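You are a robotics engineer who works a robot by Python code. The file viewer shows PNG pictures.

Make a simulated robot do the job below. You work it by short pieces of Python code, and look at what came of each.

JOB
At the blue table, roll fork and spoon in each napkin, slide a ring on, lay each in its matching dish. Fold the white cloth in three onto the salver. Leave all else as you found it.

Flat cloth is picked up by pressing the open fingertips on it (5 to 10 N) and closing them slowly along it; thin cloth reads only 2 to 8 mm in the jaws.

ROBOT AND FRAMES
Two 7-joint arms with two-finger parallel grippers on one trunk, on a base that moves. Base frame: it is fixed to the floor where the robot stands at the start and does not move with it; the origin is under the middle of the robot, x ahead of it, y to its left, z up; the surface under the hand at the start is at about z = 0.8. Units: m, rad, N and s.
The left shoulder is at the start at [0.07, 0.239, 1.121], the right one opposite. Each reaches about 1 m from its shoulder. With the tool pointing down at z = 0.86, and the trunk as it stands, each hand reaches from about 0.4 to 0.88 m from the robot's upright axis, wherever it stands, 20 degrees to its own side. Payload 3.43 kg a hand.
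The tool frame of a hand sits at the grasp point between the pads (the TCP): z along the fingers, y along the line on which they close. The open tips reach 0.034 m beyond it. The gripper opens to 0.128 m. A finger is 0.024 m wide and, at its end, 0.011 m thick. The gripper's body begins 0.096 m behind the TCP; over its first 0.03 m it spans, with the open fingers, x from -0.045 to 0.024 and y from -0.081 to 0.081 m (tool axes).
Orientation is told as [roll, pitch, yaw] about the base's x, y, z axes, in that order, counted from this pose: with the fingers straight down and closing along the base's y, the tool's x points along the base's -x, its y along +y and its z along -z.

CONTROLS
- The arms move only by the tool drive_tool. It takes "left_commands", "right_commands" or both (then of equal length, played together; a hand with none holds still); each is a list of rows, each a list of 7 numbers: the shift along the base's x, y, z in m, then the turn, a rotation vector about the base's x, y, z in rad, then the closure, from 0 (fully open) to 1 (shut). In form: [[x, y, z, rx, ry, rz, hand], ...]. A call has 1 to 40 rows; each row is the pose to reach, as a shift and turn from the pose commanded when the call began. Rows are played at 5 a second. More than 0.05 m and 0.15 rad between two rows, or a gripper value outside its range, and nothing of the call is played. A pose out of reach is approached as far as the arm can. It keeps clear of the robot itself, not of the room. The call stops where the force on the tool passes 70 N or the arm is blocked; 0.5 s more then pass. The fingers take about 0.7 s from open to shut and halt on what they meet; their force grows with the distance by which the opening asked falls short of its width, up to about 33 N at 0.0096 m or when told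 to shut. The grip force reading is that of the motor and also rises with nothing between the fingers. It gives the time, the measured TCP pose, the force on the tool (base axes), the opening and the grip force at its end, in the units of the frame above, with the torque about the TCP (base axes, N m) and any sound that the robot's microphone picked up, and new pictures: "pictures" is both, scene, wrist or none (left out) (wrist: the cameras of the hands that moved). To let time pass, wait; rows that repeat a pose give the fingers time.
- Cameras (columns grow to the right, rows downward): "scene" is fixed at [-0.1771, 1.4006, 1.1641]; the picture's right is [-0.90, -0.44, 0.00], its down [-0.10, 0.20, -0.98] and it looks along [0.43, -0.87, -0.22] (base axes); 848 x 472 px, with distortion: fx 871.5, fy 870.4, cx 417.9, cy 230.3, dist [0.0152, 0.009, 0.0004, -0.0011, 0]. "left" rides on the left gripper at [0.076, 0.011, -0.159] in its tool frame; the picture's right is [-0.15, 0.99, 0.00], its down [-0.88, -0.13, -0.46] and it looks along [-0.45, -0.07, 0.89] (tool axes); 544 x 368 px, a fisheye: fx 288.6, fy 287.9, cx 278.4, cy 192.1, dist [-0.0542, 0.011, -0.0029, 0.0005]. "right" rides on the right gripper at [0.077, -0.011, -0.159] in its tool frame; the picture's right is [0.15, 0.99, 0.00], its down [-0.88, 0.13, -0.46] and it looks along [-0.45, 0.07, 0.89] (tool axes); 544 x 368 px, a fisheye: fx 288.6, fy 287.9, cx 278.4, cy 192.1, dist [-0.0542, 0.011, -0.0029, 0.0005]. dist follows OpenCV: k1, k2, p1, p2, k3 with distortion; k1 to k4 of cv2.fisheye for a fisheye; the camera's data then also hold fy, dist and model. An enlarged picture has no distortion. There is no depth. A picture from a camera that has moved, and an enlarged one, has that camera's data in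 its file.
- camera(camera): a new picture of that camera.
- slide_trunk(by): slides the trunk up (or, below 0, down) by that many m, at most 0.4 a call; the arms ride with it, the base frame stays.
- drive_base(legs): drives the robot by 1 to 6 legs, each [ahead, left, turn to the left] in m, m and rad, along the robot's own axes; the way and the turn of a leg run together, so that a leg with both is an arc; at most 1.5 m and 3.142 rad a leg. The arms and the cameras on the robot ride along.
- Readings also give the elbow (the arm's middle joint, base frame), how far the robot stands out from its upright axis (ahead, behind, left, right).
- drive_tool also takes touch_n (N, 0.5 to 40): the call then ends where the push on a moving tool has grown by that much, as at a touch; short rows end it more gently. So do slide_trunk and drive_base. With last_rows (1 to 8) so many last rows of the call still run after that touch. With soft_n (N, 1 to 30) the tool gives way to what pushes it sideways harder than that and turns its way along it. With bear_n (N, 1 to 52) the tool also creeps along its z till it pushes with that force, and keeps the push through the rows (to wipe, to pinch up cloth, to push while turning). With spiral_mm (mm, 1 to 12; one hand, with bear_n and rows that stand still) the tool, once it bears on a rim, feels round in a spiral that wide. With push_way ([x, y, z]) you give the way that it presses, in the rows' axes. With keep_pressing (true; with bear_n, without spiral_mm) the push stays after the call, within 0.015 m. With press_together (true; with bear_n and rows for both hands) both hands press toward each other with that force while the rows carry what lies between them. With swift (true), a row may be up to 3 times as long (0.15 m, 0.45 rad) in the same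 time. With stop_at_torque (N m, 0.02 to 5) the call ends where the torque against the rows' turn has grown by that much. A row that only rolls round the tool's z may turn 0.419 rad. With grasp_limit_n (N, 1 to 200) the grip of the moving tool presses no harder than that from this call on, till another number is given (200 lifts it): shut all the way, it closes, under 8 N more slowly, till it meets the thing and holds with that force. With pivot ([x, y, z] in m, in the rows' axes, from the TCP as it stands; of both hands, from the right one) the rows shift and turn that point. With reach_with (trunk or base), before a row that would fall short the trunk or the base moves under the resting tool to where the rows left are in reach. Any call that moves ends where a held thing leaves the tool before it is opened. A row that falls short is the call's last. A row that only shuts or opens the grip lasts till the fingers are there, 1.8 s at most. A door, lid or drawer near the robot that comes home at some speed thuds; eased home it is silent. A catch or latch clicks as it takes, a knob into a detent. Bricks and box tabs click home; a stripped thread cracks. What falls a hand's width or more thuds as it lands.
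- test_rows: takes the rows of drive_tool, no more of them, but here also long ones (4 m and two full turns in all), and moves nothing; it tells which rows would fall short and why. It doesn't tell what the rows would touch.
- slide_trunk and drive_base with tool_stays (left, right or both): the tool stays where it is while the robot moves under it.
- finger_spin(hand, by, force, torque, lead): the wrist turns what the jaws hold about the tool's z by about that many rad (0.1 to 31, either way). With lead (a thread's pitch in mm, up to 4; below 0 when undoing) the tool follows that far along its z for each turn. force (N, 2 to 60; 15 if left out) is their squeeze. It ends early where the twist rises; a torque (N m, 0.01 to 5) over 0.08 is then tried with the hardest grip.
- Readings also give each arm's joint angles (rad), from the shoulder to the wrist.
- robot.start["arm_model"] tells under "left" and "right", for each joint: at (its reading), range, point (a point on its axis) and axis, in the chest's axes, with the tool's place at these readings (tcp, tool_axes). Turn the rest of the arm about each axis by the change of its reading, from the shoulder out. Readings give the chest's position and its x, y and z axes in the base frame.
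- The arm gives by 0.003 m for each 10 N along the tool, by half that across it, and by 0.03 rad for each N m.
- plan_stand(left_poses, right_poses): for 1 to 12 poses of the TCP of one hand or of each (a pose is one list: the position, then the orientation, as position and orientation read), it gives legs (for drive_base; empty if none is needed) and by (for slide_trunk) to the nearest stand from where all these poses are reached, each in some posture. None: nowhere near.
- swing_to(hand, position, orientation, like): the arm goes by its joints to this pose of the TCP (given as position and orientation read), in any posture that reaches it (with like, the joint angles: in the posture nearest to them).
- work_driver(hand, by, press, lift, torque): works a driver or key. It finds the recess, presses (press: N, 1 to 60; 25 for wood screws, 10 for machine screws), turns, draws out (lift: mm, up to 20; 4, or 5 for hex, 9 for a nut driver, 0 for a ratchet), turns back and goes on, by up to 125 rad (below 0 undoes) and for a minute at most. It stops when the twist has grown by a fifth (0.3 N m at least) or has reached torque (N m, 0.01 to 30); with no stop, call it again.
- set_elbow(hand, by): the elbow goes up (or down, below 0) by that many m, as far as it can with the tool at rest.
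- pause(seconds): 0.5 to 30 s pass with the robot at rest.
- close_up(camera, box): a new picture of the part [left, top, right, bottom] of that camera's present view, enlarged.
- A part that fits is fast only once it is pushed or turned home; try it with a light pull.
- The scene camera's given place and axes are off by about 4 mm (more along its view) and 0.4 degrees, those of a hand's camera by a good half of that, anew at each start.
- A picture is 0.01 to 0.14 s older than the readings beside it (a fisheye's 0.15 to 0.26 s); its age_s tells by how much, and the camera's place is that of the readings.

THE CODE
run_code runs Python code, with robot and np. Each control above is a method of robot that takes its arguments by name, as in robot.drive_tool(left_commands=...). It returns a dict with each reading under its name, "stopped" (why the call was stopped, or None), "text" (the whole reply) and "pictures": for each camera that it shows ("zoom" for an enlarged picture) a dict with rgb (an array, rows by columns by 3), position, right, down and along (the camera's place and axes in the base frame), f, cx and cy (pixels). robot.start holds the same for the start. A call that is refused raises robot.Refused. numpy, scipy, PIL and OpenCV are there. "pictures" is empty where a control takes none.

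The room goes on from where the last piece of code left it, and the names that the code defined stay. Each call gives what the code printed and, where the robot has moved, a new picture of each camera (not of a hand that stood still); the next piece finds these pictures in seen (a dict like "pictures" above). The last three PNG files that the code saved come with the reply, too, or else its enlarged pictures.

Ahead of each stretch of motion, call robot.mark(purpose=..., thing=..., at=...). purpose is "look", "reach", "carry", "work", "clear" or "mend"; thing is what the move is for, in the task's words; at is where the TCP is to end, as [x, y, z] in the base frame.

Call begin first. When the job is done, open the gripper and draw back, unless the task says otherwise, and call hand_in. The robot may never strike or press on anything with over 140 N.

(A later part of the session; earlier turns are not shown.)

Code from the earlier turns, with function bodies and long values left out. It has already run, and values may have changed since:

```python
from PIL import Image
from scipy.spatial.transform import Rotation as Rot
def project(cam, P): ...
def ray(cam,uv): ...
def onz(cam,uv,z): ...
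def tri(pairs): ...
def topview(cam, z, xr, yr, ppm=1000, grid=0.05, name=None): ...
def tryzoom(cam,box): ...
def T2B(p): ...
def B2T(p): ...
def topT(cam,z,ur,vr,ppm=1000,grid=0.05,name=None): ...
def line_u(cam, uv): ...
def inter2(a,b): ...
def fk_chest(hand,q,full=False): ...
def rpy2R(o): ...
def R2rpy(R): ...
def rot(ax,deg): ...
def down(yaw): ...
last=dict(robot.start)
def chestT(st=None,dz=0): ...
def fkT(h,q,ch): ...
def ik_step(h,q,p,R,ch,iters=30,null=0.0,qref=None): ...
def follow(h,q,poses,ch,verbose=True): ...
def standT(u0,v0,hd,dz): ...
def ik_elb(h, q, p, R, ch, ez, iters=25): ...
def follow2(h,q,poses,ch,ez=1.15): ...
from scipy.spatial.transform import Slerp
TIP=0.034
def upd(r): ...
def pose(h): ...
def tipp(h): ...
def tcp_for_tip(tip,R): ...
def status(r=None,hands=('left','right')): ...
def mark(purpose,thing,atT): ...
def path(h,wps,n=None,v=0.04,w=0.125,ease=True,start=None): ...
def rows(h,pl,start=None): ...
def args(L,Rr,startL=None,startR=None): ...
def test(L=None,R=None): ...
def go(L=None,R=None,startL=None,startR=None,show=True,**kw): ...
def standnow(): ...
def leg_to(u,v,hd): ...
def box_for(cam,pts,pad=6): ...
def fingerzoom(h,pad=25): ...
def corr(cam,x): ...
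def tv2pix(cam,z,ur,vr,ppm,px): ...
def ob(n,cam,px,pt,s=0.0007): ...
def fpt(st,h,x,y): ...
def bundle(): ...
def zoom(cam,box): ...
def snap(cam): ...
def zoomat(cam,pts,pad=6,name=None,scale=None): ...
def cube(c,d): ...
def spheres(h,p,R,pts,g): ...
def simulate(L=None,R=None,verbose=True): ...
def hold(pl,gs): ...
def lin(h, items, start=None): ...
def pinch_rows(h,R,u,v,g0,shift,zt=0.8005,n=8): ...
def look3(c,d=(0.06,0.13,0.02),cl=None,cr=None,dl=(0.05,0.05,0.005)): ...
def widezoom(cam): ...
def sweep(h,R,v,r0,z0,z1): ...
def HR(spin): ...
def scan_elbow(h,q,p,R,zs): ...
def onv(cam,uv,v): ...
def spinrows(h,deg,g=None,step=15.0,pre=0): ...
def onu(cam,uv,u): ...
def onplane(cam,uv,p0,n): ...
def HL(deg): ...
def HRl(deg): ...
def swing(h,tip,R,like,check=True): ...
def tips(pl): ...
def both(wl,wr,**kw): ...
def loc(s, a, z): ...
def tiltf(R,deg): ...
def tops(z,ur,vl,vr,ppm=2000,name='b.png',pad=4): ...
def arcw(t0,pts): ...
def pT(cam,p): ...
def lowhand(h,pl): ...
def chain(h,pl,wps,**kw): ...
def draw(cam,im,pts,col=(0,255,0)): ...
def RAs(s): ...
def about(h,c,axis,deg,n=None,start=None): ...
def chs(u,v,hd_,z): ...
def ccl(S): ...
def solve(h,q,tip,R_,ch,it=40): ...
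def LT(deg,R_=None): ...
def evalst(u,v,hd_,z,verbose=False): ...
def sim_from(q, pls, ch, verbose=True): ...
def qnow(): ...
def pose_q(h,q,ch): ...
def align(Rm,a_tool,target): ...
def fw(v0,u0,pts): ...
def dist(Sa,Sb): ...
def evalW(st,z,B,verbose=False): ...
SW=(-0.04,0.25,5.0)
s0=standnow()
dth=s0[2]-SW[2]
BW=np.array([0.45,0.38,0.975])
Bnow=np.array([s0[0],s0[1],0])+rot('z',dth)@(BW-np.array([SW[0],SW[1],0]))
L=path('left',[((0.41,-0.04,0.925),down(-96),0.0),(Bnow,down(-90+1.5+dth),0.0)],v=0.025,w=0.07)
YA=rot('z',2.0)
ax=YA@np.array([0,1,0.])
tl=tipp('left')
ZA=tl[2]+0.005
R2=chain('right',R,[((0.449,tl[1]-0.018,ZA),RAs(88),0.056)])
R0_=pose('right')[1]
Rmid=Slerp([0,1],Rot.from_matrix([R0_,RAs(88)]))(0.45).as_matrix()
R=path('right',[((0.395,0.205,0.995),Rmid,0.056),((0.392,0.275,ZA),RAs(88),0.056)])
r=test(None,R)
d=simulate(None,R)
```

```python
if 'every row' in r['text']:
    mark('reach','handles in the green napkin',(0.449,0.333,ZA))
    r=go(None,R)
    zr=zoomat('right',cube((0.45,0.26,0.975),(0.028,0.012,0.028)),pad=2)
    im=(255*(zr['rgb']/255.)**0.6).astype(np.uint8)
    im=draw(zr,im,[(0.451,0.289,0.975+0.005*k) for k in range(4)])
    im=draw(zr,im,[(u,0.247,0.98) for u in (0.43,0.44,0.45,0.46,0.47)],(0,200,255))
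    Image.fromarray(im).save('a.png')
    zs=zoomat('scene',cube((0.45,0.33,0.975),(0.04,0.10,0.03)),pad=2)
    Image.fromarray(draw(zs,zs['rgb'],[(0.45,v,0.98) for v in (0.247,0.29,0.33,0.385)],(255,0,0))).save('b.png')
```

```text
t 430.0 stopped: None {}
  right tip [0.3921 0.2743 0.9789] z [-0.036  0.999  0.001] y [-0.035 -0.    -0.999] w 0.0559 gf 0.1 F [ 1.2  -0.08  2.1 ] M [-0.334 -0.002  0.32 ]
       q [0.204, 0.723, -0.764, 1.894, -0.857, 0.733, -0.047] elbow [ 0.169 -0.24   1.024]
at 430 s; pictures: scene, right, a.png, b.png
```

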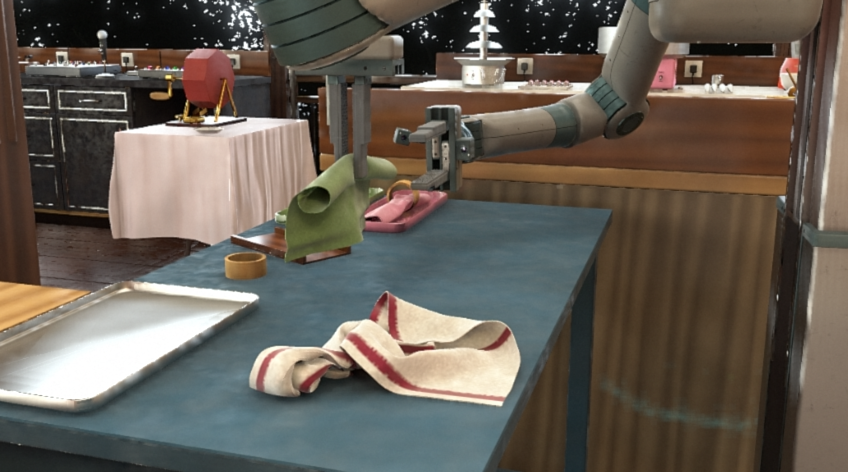

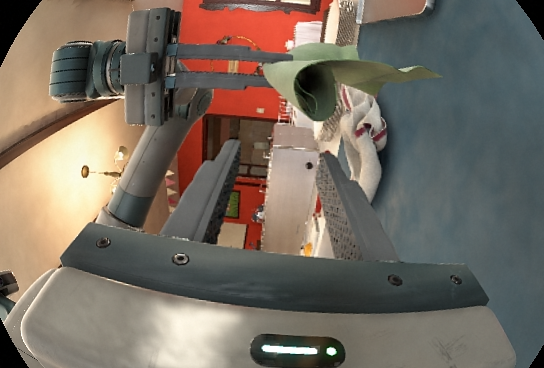

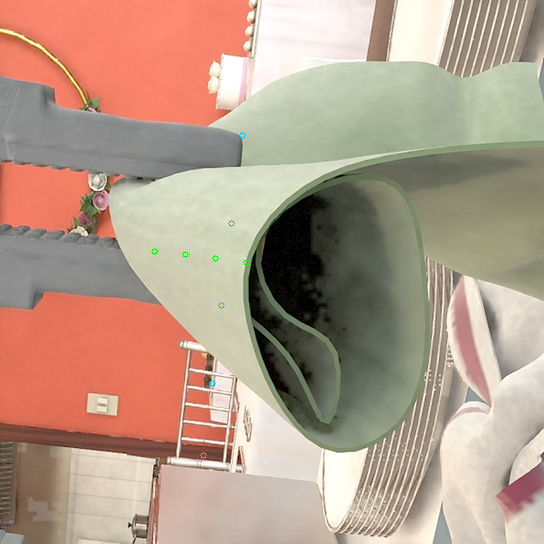

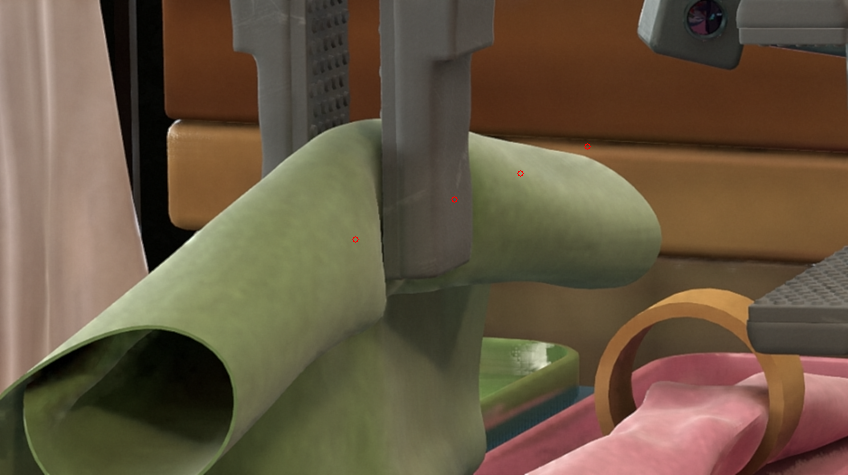

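```python
P0=np.array([0.4485,0.367,0.979]); RA=RAs(88)
R=path('right',[((0.405,0.335,0.978),RA,0.064),((0.428,0.362,0.978),RA,0.064),(P0,RA,0.06,2)],v=0.03)
R=hold(R,[0.044,0.03,0.016,0.0,0.0])
r=test(None,R); d=simulate(None,R); print(np.round(d,3))
if 'every row' in r['text'] and min(d)>0.0:
    r=go(None,R,grasp_limit_n=25); status(hands=['left'])
    Z=look3((0.45,0.37,0.96),d=(0.05,0.15,0.05),cl=(0.45,0.44,0.975),dl=(0.06,0.08,0.03),cr=(0.45,0.32,0.97))
```

```text
TEST 0 12 every row is in reach
arm-arm min 0.005 at row 8, end 0.005; counter 0.071; lowest link z {'left': np.float64(1.088), 'right': np.float64(0.883)}
   left [ 1.25  0.52 -1.47  2.03  1.3  -1.64 -0.15] elbow [0.36 0.71 1.23]
   right [ 0.4   0.52 -0.88  1.72 -0.96  0.68  0.05] elbow [ 0.24 -0.16  1.  ]
[0.094 0.07  0.043 0.013 0.006 0.006 0.005 0.005 0.005 0.006 0.005 0.005]
t 434.2 stopped: None {}
  right tip [0.4478 0.3676 0.9795] z [-0.032  0.999 -0.002] y [-0.037 -0.003 -0.999] w 0.0152 gf 22.8 F [ 1.08 -2.28  1.7 ] M [-0.3    0.024  0.4  ]
       q [0.394, 0.531, -0.887, 1.737, -0.955, 0.67, 0.058] elbow [ 0.237 -0.162  1.004]
t 434.2 stopped: None {}
  left tip [0.4477 0.3854 0.9745] z [ 0.  0. -1.] y [0.999 0.032 0.   ] w 0.0141 gf 25.9 F [-0.53  1.9  -2.1 ] M [ 0.105 -0.177 -0.06 ]
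       q [1.115, 0.496, -1.295, 2.046, 1.229, -1.789, -0.178] elbow [0.344 0.702 1.185]
at 434 s; pictures: scene, right, a.png, b.png, c.png
```

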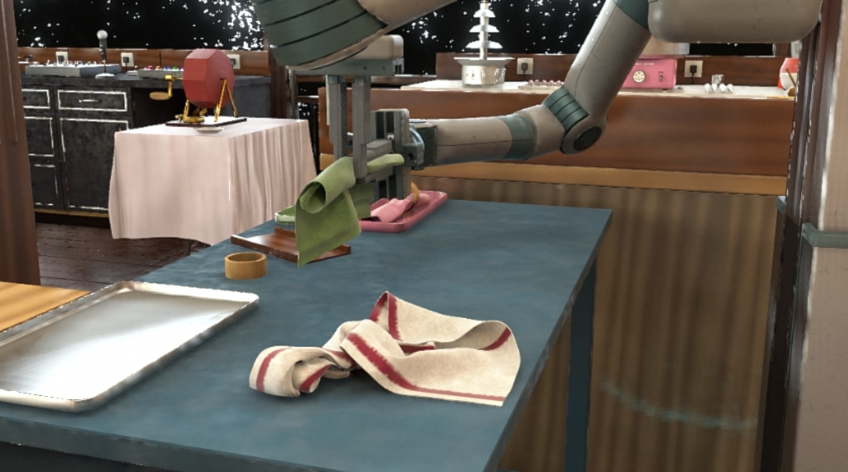

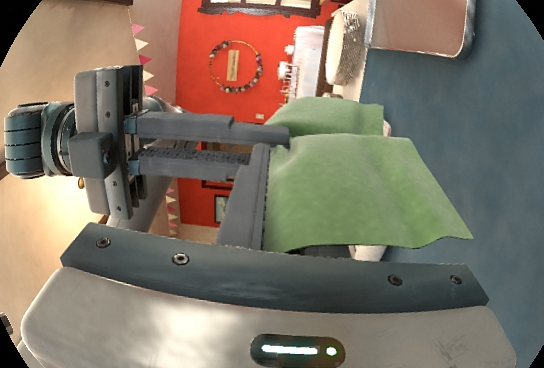

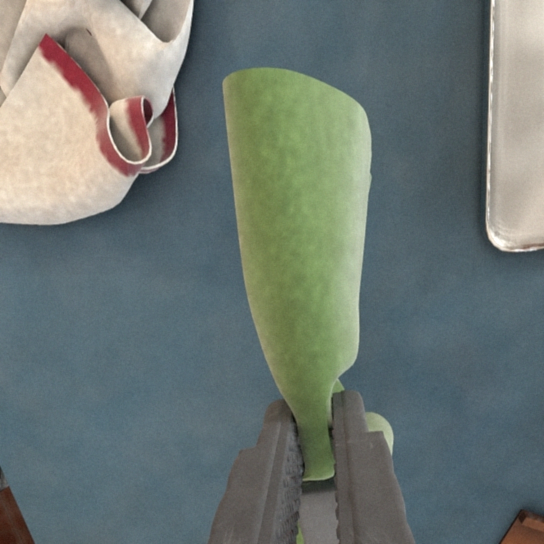

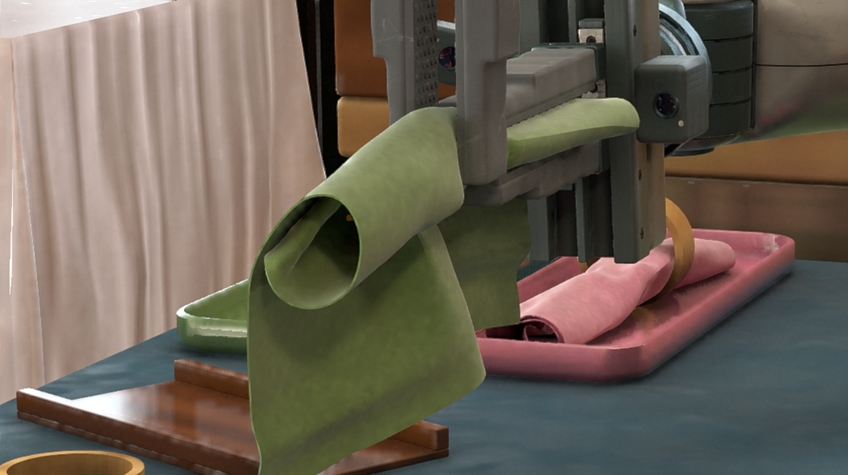

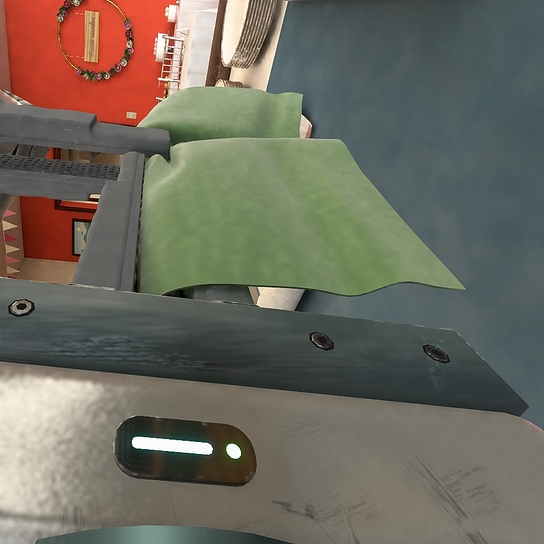

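```python
GB=down(-90+2.0); PB=np.array([0.4477,0.386,0.9745])
R=spinrows('right',176,pre=3)
L=lin('left',[(PB,GB,0.02),(None,None,0.05),(PB+[0,0.001,-0.004],None,0.085)])
r=test(L,R); d=simulate(L,R)
if 'every row' in r['text'] and min(d)>0.0:
    mark('work','green napkin',pose('right')[0])
    r=go(L,R)
    Zs=tops(0.979,(0.39,0.51),(0.35,0.53),None,ppm=3500,name='a.png')
    z=zoomat('scene',cube((0.45,0.37,0.965),(0.05,0.15,0.05)),name='b.png')
    z=zoomat('right',cube((0.45,0.35,0.975),(0.05,0.05,0.005)),name='c.png')
```

```text
TEST 3 16 every row is in reach
arm-arm min 0.009 at row 0, end 0.033; counter 0.142; lowest link z {'left': np.float64(1.084), 'right': np.float64(0.872)}
   left [ 1.27  0.53 -1.5   2.03  1.3  -1.61 -0.14] elbow [0.36 0.71 1.24]
   right [ 0.15  0.18 -0.33  1.72 -1.46  1.16 -2.78] elbow [ 0.15 -0.04  0.93]
t 439.1 stopped: None {}
  left tip [0.4477 0.3856 0.9708] z [-0.002 -0.    -1.   ] y [ 0.999  0.039 -0.002] w 0.0847 gf 0.1 F [-1.41  0.01 -0.1 ] M [ 0.01  -0.274 -0.01 ]
       q [1.138, 0.501, -1.328, 2.042, 1.239, -1.759, -0.164] elbow [0.346 0.704 1.19 ]
  right tip [0.4487 0.3668 0.9786] z [-0.03   1.    -0.005] y [0.106 0.008 0.994] w 0.0178 gf 23.6 F [ 1.2  -0.08  1.9 ] M [-0.358 -0.028  0.31 ]
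       q [0.194, 0.302, -0.476, 1.738, -1.339, 1.005, -2.806] elbow [ 0.17  -0.086  0.947]
at 439 s; pictures: scene, right, left, a.png, b.png, c.png
```

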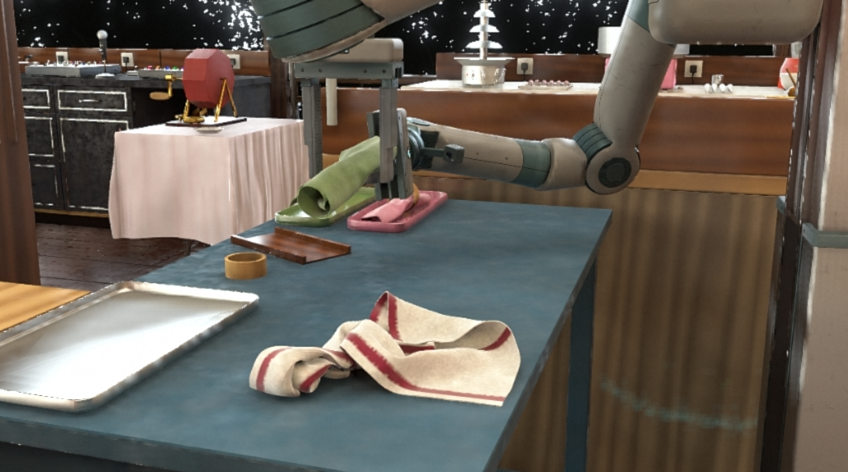

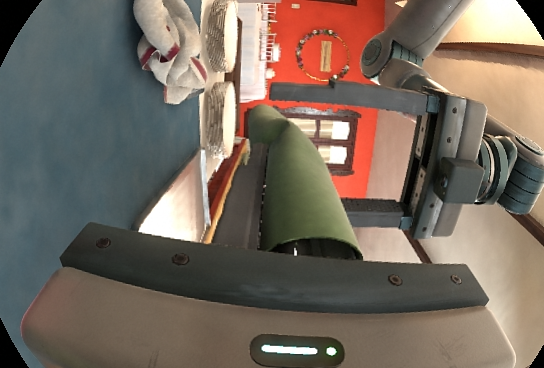

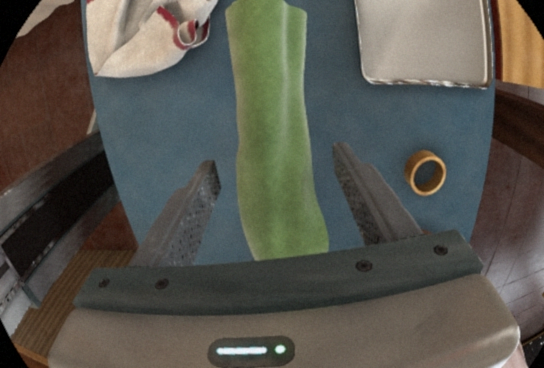

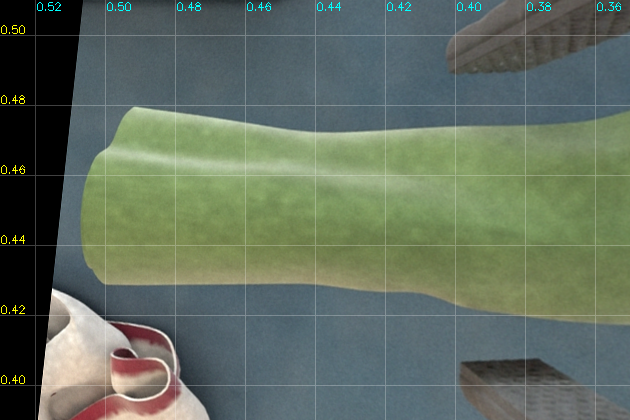

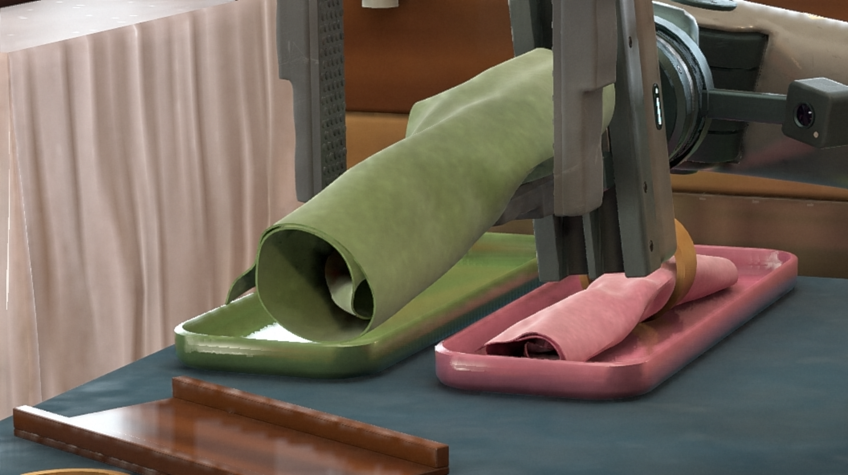

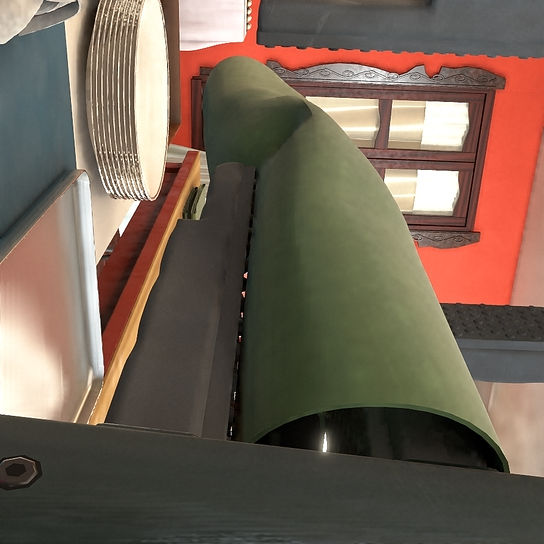

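```python
z=zoomat('scene',cube((0.447,0.50,0.96),(0.025,0.005,0.025)),pad=3)
im=(255*(z['rgb']/255.)**0.45).astype(np.uint8); Image.fromarray(im).save('a.png')
z2=zoomat('scene',cube((0.46,0.37,0.985),(0.03,0.03,0.025)),pad=3,name='b.png')
zr=zoomat('right',cube((0.447,0.25,0.99),(0.025,0.005,0.025)),pad=3)
im=(255*(zr['rgb']/255.)**0.45).astype(np.uint8); Image.fromarray(im).save('c.png')
```

```text
at 439 s; pictures: a.png, b.png, c.png
```

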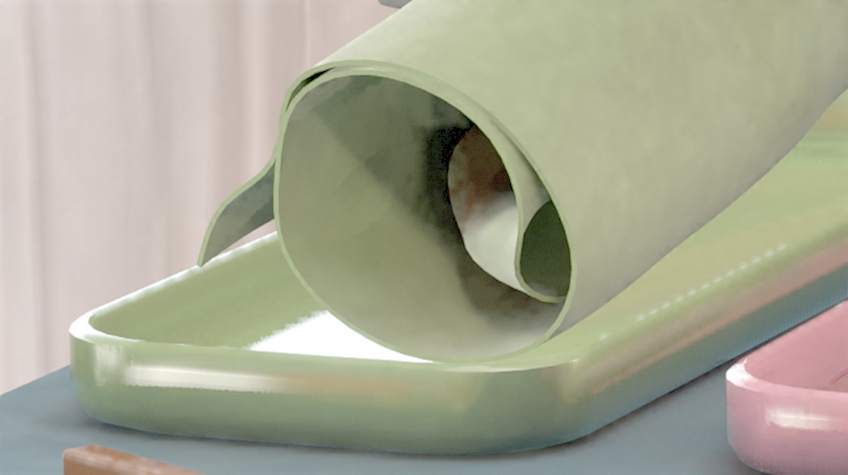

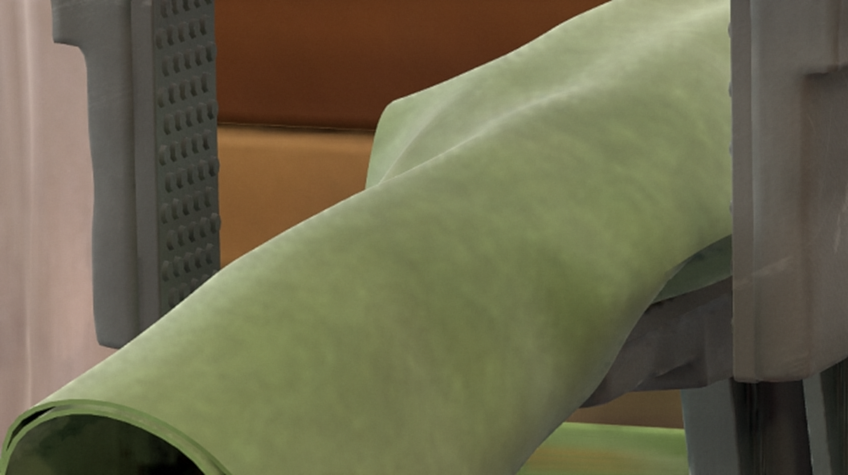

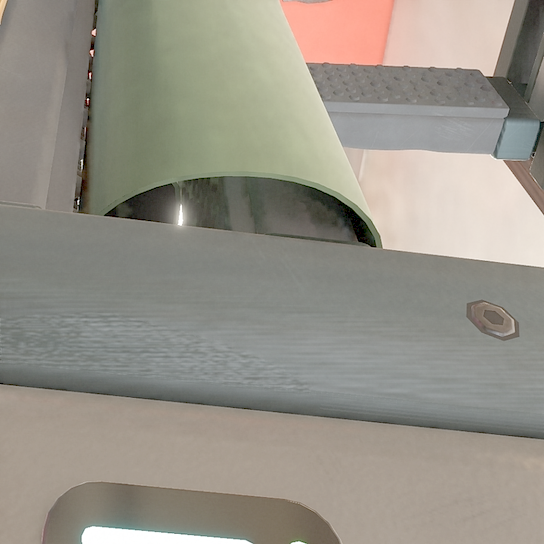

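```python
PB=np.array([0.4475,0.387,0.957])
L=lin('left',[(PB+[0,0,0.007],GB,0.082),(PB,None,0.072),(None,None,0.056),(None,None,0.04),(None,None,0.026),(None,None,0.0),(None,None,0.0)])
r=test(L,None)
if 'every row' in r['text']:
    mark('work','green napkin',PB+[0,0,TIP])
    r=go(L,None); status(hands=['right'])
    Z=look3((0.45,0.37,0.97),d=(0.05,0.15,0.04),cl=(0.45,0.43,0.975),dl=(0.05,0.08,0.02),cr=(0.45,0.35,0.98))
```

```text
TEST 7 0 every row is in reach
t 442.5 stopped: None {}
  left tip [0.4474 0.3872 0.9569] z [-0.002 -0.003 -1.   ] y [ 0.999  0.032 -0.002] w 0.0126 gf 23.5 F [-1.44  0.51  0.1 ] M [ 0.008 -0.082 -0.01 ]
       q [1.117, 0.508, -1.34, 2.033, 1.213, -1.738, -0.185] elbow [0.342 0.707 1.183]
t 442.5 stopped: None {}
  right tip [0.4489 0.3667 0.9788] z [-0.03   1.    -0.004] y [0.105 0.007 0.994] w 0.0178 gf 24.0 F [ 2.08 -0.3   1.7 ] M [-0.314 -0.075  0.32 ]
       q [0.192, 0.302, -0.475, 1.738, -1.339, 1.005, -2.808] elbow [ 0.17  -0.086  0.947]
at 443 s; pictures: scene, left, a.png, b.png, c.png
```

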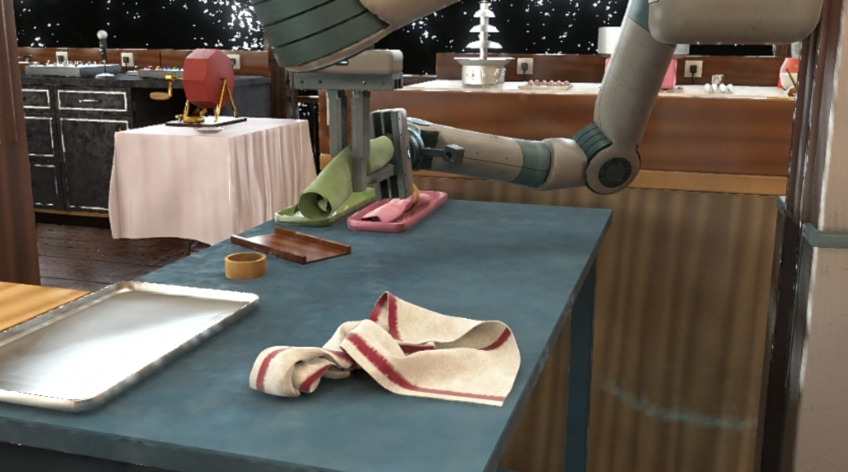

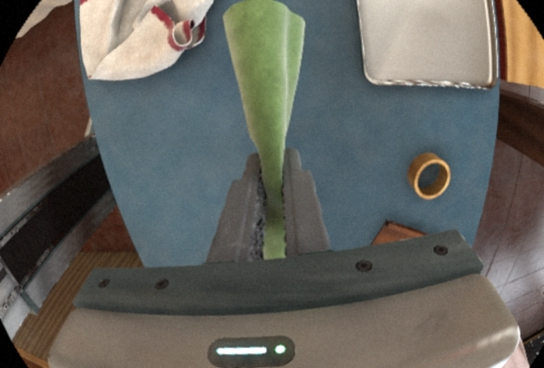

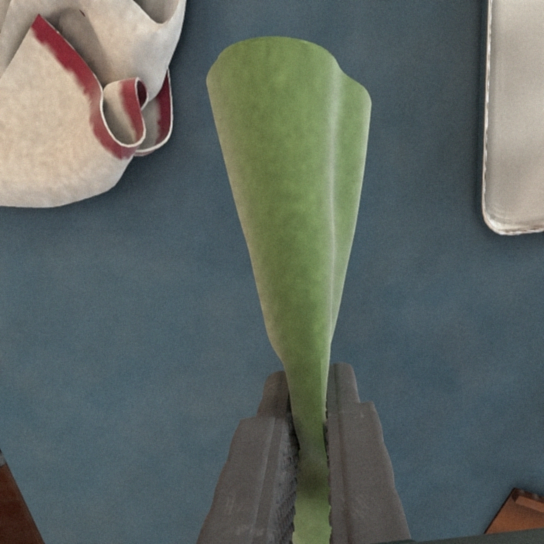

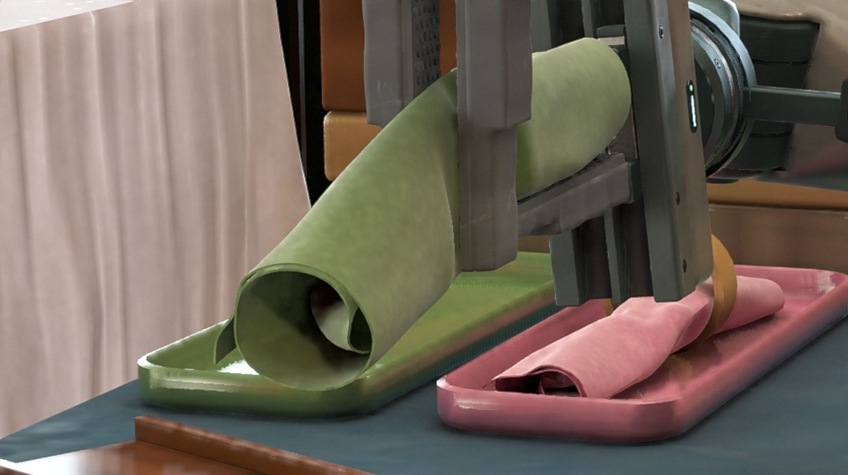

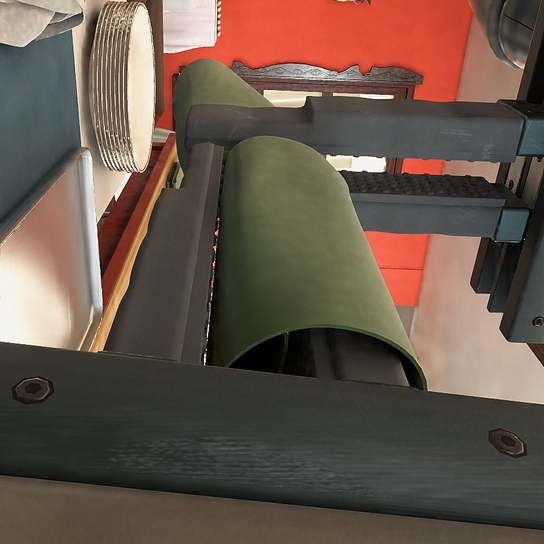

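```python
RAe=pose('right')[1]; P1=tipp('right')
Ra=lin('right',[(None,None,0.024),(P1-0.006*ax,None,0.028)])
R=chain('right',Ra,[(P1-0.07*ax-[0,0,0.003],RAe,0.028),(P1-0.145*ax-[0,0,0.006],RAe,0.028)],v=0.022)
r=test(None,R); d=simulate(None,R)
if 'every row' in r['text']:
    mark('clear','green napkin',R[-1][0])
    r=go(None,R); status(hands=['left'])
    Z=look3((0.45,0.37,0.97),d=(0.05,0.15,0.04),cl=(0.45,0.43,0.975),dl=(0.05,0.08,0.02),cr=(0.45,0.29,0.965))
```

```text
TEST 0 10 every row is in reach
arm-arm min 0.008 at row 0, end 0.152; counter 0.226; lowest link z {'left': np.float64(1.071), 'right': np.float64(0.871)}
   left [ 1.21  0.53 -1.46  2.02  1.26 -1.63 -0.16] elbow [0.35 0.71 1.22]
   right [ 0.08  0.22  0.03  1.71 -1.37  1.5  -2.82] elbow [ 0.13 -0.07  0.93]
t 445.6 stopped: None {}
  right tip [0.4537 0.2216 0.9733] z [-0.028  1.    -0.004] y [0.106 0.007 0.994] w 0.0278 gf 0.0 F [1.43 0.09 1.6 ] M [-0.255 -0.013  0.37 ]
       q [0.108, 0.497, -0.29, 1.719, -1.105, 1.18, -2.932] elbow [ 0.143 -0.173  0.972]
t 445.6 stopped: None {}
  left tip [0.4473 0.3867 0.9567] z [-0.002 -0.003 -1.   ] y [ 0.999  0.032 -0.002] w 0.0126 gf 23.1 F [-0.82 -0.08  0.2 ] M [ 0.039 -0.077  0.   ]
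       q [1.117, 0.508, -1.34, 2.033, 1.213, -1.737, -0.185] elbow [0.341 0.707 1.183]
at 446 s; pictures: scene, right, a.png, b.png, c.png
```

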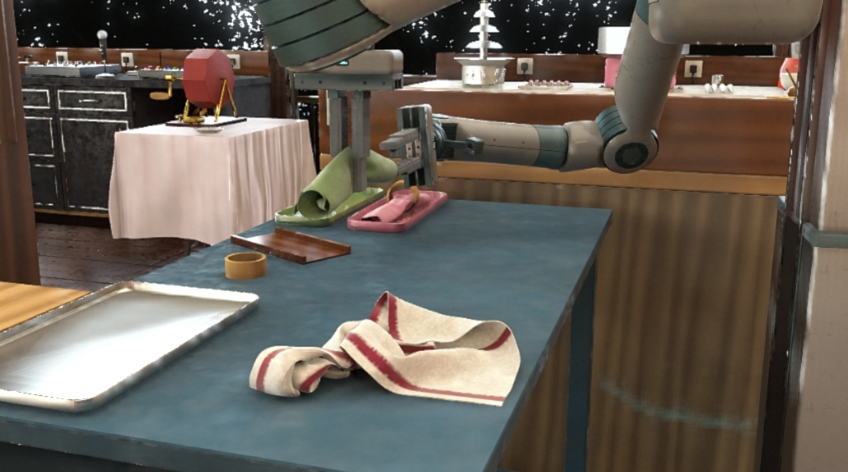

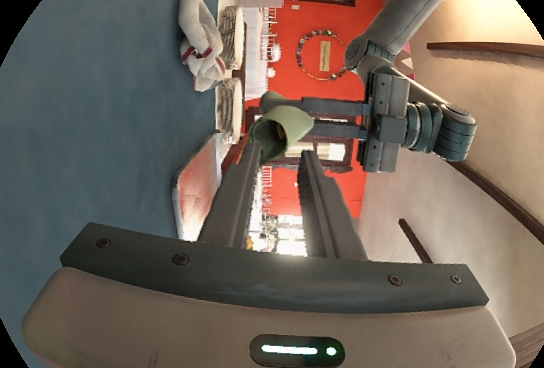

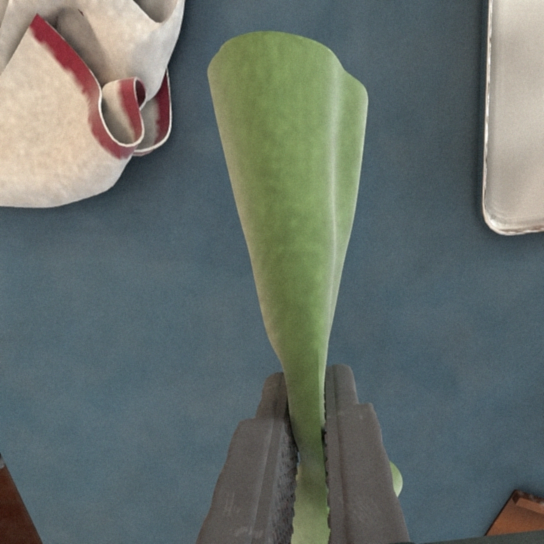

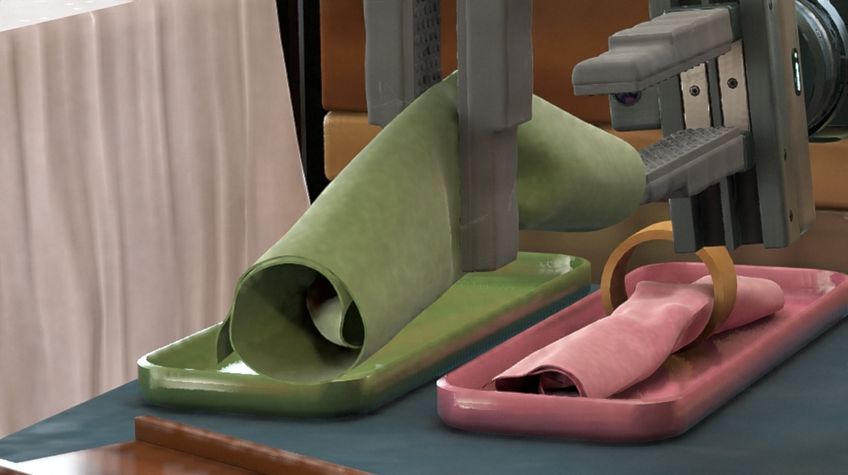

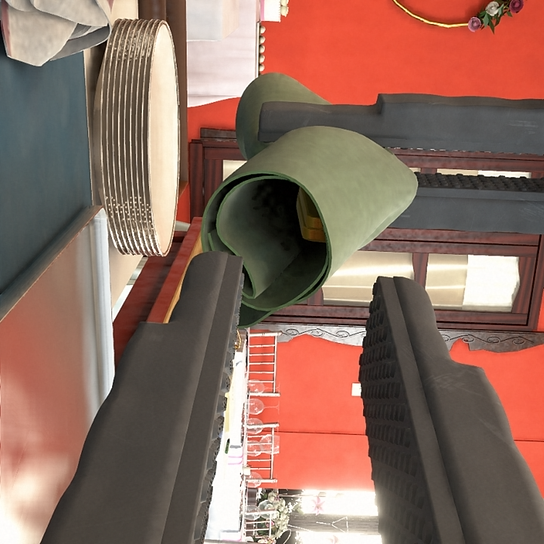

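```python
RV=down(-90)
Rm_=Slerp([0,1],Rot.from_matrix([pose('right')[1],RV]))([0.2,0.65]).as_matrix()
R=path('right',[((0.50,0.212,0.97),Rm_[0],0.04),((0.60,0.24,0.925),Rm_[1],0.075),((0.655,0.293,0.865),RV,0.085)])
print(lowhand('right',R))
r=test(None,R); d=simulate(None,R); print(np.round(d,3))
def rolldist(h,pl,rollS):
    q=np.array(last[h+'_joint angles']); ch=chestT(); o=[]
    for p,Rm,g in pl:
        q,ep,er,pts=ik_step(h,q,p,Rm,ch,null=0.02); o.append(dist(spheres(h,p,Rm,pts,g),rollS))
    return np.round(o,3)
rollS=np.array([[0.449,0.387+x,0.972,0.028] for x in np.linspace(-0.115,0.10,8)])
print(rolldist('right',R,rollS))
```

```text
[0.891 0.898 0.907 0.917 0.927 0.93  0.924 0.918 0.912 0.906 0.901 0.897 0.892 0.887 0.881 0.874 0.868 0.865]
TEST 0 18 every row is in reach
arm-arm min 0.050 at row 14, end 0.076; counter 0.029; lowest link z {'left': np.float64(1.071), 'right': np.float64(0.883)}
   left [ 1.26  0.53 -1.53  2.02  1.28 -1.58 -0.15] elbow [0.36 0.71 1.23]
   right [ 1.24  0.14 -1.57  1.05 -1.84  1.38 -0.54] elbow [0.46 0.03 1.21]
[0.153 0.155 0.156 0.156 0.154 0.154 0.156 0.16  0.166 0.15  0.124 0.097 0.073 0.056 0.05  0.06  0.077 0.076]
[0.027 0.033 0.041 0.048 0.054 0.061 0.067 0.073 0.079 0.082 0.083 0.083 0.075 0.069 0.068 0.074 0.083 0.089]
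at 446 s; pictures: scene
```

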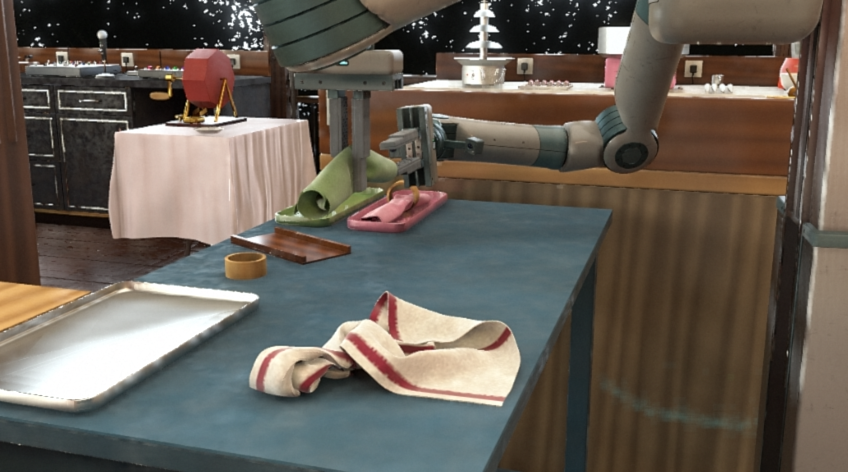

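```python
for w1,w2 in [((0.57,0.225,0.97),(0.645,0.28,0.92)),((0.60,0.24,0.965),(0.655,0.29,0.91))]:
    R=path('right',[((0.49,0.216,0.973),RAs(245),0.035),(w1,rot('u',-8)@RAs(205),0.05),(w2,rot('u',40)@RV,0.075),((0.655,0.293,0.865),RV,0.085)])
    r=test(None,R); d=simulate(None,R); print(rolldist('right',R,rollS).min(),lowhand('right',R).min())
```

```text
TEST 0 23 every row is in reach
arm-arm min 0.076 at row 22, end 0.076; counter 0.073; lowest link z {'left': np.float64(1.071), 'right': np.float64(0.878)}
   left [ 1.28  0.53 -1.55  2.02  1.29 -1.56 -0.14] elbow [0.36 0.71 1.24]
   right [ 1.47  0.08 -2.06  1.05 -1.41  1.09 -0.52] elbow [0.48 0.05 1.29]
0.025 0.865
TEST 0 23 every row is in reach
arm-arm min 0.076 at row 22, end 0.076; counter 0.083; lowest link z {'left': np.float64(1.071), 'right': np.float64(0.878)}
   left [ 1.28  0.53 -1.55  2.02  1.29 -1.56 -0.14] elbow [0.36 0.71 1.24]
   right [ 1.47  0.08 -2.07  1.05 -1.4   1.08 -0.52] elbow [0.48 0.05 1.29]
0.026 0.865
at 446 s; pictures: scene
```

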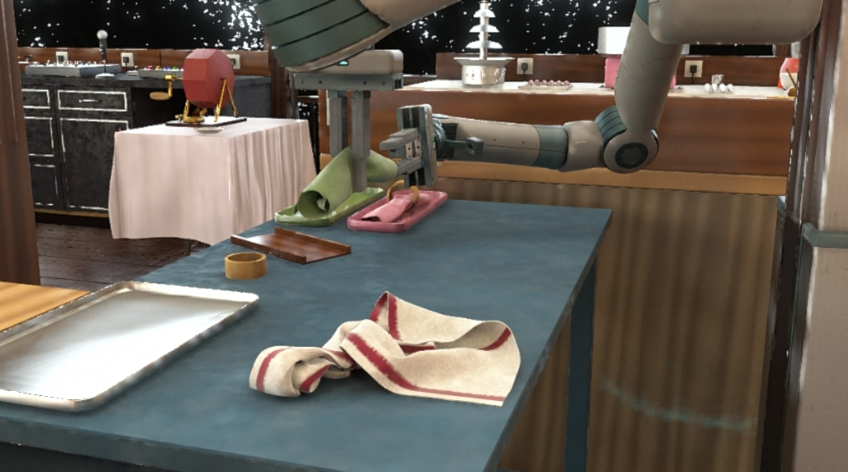

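```python
if 'every row' in r['text']:
    mark('reach','ring',(0.655,0.293,0.842))
    r=go(None,R); status(hands=['left'])
    zz=zoomat('right',cube((0.655,0.293,0.82),(0.05,0.05,0.01)),pad=4)
    im=topT(zz,0.827,(0.60,0.71),(0.24,0.35),4000,grid=0.01); Image.fromarray(im).save('a.png')
```

```text
t 451.9 stopped: None {}
  right tip [0.6551 0.2939 0.8647] z [-0.002 -0.    -1.   ] y [ 1.     0.001 -0.002] w 0.0847 gf 0.1 F [ 0.69 -0.1   0.  ] M [0.012 0.15  0.04 ]
       q [1.152, 0.143, -1.375, 1.082, -1.998, 1.487, -0.559] elbow [0.448 0.025 1.179]
t 451.9 stopped: None {}
  left tip [0.4472 0.3876 0.9565] z [-0.002 -0.003 -1.   ] y [ 0.999  0.032 -0.002] w 0.0126 gf 23.6 F [-0.85 -0.28  0.1 ] M [ 0.08  -0.072 -0.01 ]
       q [1.117, 0.508, -1.34, 2.039, 1.213, -1.738, -0.182] elbow [0.341 0.707 1.183]
at 453 s; pictures: scene, right, a.png
```

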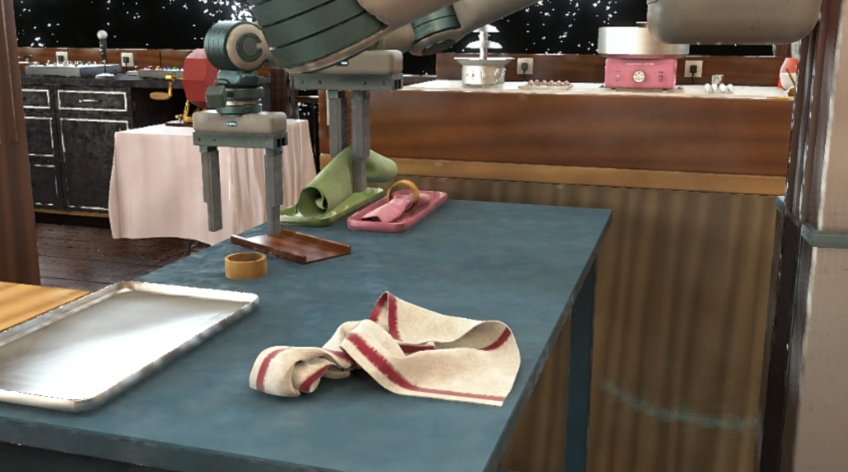

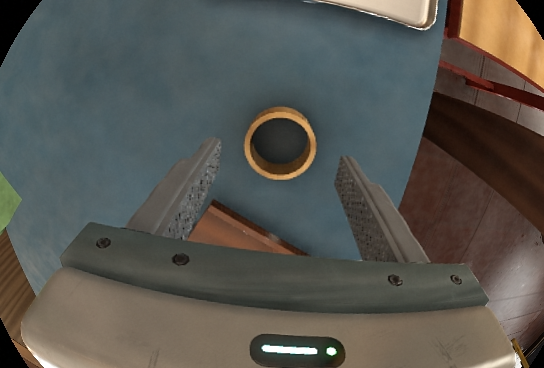

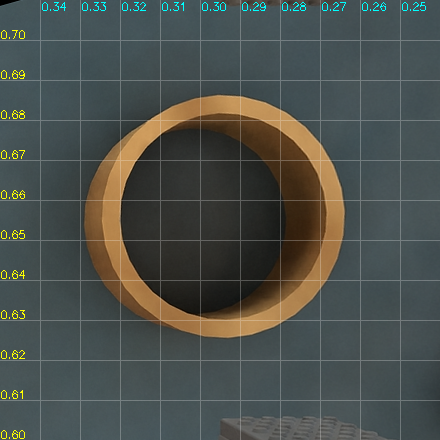

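```python
R=path('right',[((0.656,0.2943,0.832),RV,0.08),((0.656,0.2943,0.811),RV,0.074,2)],v=0.02)
R=hold(R,[0.066,0.056,0.04,0.04])
r=test(None,R); d=simulate(None,R)
if 'every row' in r['text']:
    r=go(None,R,grasp_limit_n=15)
zr=Z['right']
for px in [(268,245),(202,230),(332,255),(262,175),(265,312),(240,325),(312,215)]: print(px,np.round(onv(zr,px,0.247)[0],4),np.round(onv(zr,px,0.29)[0],4))
RT=rot('z',2.0)@HR(180)
R=path('right',[((0.655,0.29,0.86),RV,None),((0.645,0.275,0.915),rot('u',40)@RV,None),((0.58,0.225,0.962),rot('u',-8)@RT,None),((0.50,0.21,0.966),RT,None),((0.455,0.212,0.966),RT,None)])
N0=np.array([0.4473,0.387,0.979]); axr=YA@np.array([0,1,0.03]); axr/=np.linalg.norm(axr)
L=about('left',N0,axr,-45,n=len(R)-6); L=[(*pose('left'),0.0)]*4+L
r=test(L,R); d=simulate(L,R); print(rolldist('right',R,rollS))
```

```text
TEST 0 10 every row is in reach
arm-arm min 0.080 at row 0, end 0.084; counter 0.355; lowest link z {'left': np.float64(1.07), 'right': np.float64(0.925)}
   left [ 1.21  0.53 -1.47  2.03  1.26 -1.63 -0.16] elbow [0.35 0.71 1.22]
   right [ 1.11  0.09 -1.43  0.93 -2.    1.38 -0.62] elbow [0.44 0.05 1.16]
t 455.6 stopped: None {}
  right tip [0.6563 0.2941 0.8109] z [ 0.002 -0.002 -1.   ] y [1.    0.001 0.002] w 0.0596 gf 12.9 F [0.62 0.11 0.8 ] M [0.035 0.167 0.05 ]
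       q [1.1, 0.103, -1.405, 0.96, -2.026, 1.391, -0.616] elbow [0.437 0.042 1.157]
(268, 245) [0.4438 0.247  0.9636] [0.4554 0.29   0.9623]
(202, 230) [0.4407 0.247  0.9476] [0.4517 0.29   0.9432]
(332, 255) [0.4457 0.247  0.9792] [0.4576 0.29   0.981 ]
(262, 175) [0.4271 0.247  0.9618] [0.4354 0.29   0.9602]
(265, 312) [0.4609 0.247  0.9632] [0.4759 0.29   0.9619]
(240, 325) [0.4646 0.247  0.957 ] [0.4803 0.29   0.9545]
(312, 215) [0.4361 0.247  0.9739] [0.4462 0.29   0.9747]
TEST 16 18 every row is in reach
arm-arm min 0.081 at row 1, end 0.162; counter 0.084; lowest link z {'left': np.float64(0.991), 'right': np.float64(0.916)}
   left [ 1.18  0.53 -1.87  2.41  0.23 -1.74  0.25] elbow [0.34 0.71 1.19]
   right [ 0.18  0.64 -0.5   1.68 -0.9   1.05 -1.62] elbow [ 0.17 -0.22  1.01]
[0.084 0.088 0.09  0.094 0.099 0.103 0.109 0.115 0.122 0.121 0.112 0.102 0.091 0.079 0.057 0.038 0.033 0.034]
at 456 s; pictures: scene, right
```

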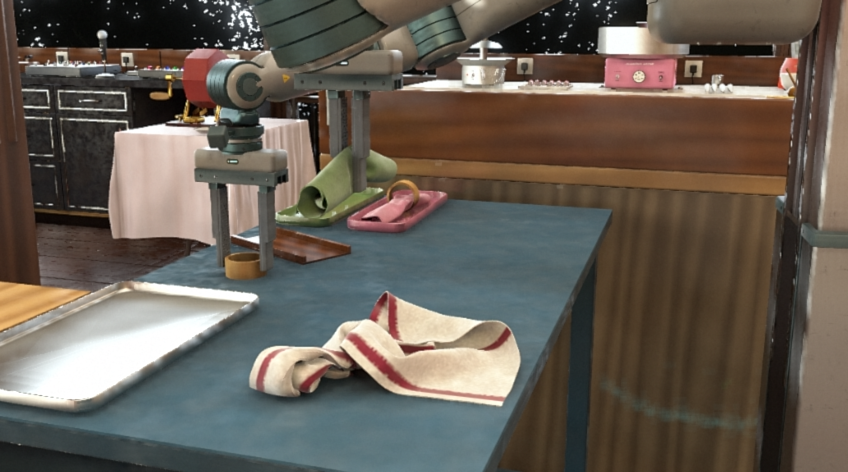

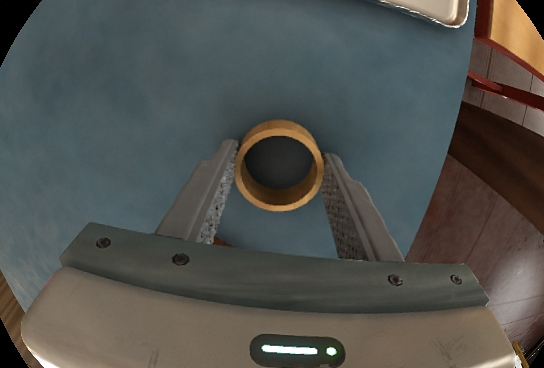

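```python
R=path('right',[((0.655,0.29,0.86),RV,None),((0.645,0.272,0.915),rot('u',40)@RV,None),((0.59,0.218,0.962),rot('u',-8)@RT,None),((0.53,0.208,0.966),RT,None),((0.492,0.212,0.966),RT,None)])
L0_=about('left',N0,axr,-45,n=len(R)-6)
L=[(*pose('left'),0.0)]*6+[(p+np.array([0.04,0,0])*(3*((i+1)/len(L0_))**2-2*((i+1)/len(L0_))**3),Rm,g) for i,(p,Rm,g) in enumerate(L0_)]
r=test(L,R); d=simulate(L,R)
if 'every row' in r['text'] and min(d)>0.04:
    mark('carry','ring',(0.488,0.315,0.975))
    r=go(L,R)
    Z=look3((0.49,0.36,0.97),d=(0.045,0.15,0.035),cl=(0.487,0.43,0.975),dl=(0.035,0.07,0.03),cr=(0.488,0.25,0.966))
```

```text
TEST 17 17 every row is in reach
arm-arm min 0.081 at row 1, end 0.162; counter 0.099; lowest link z {'left': np.float64(0.991), 'right': np.float64(0.916)}
   left [ 1.14  0.55 -1.75  2.32  0.25 -1.66  0.13] elbow [0.33 0.72 1.18]
   right [ 0.27  0.61 -0.51  1.57 -0.89  1.1  -1.62] elbow [ 0.2  -0.2   1.01]
t 460.1 stopped: None {}
  left tip [0.5029 0.3864 0.963 ] z [ 0.707  0.012 -0.707] y [ 0.707 -0.     0.707] w 0.0092 gf 21.7 F [ 0.35 -1.77 -0.1 ] M [0.273 0.    0.2  ]
       q [1.005, 0.555, -1.597, 2.321, 0.204, -1.7, -0.009] elbow [0.308 0.721 1.144]
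  right tip [0.4917 0.2113 0.9665] z [-0.034  0.999  0.009] y [ 0.999  0.034 -0.002] w 0.0596 gf 12.7 F [ 1.77 -0.36  1.6 ] M [-0.274 -0.01   0.42 ]
       q [0.258, 0.604, -0.499, 1.567, -0.89, 1.108, -1.623] elbow [ 0.194 -0.201  1.007]
at 460 s; pictures: scene, right, left, a.png, b.png, c.png
```

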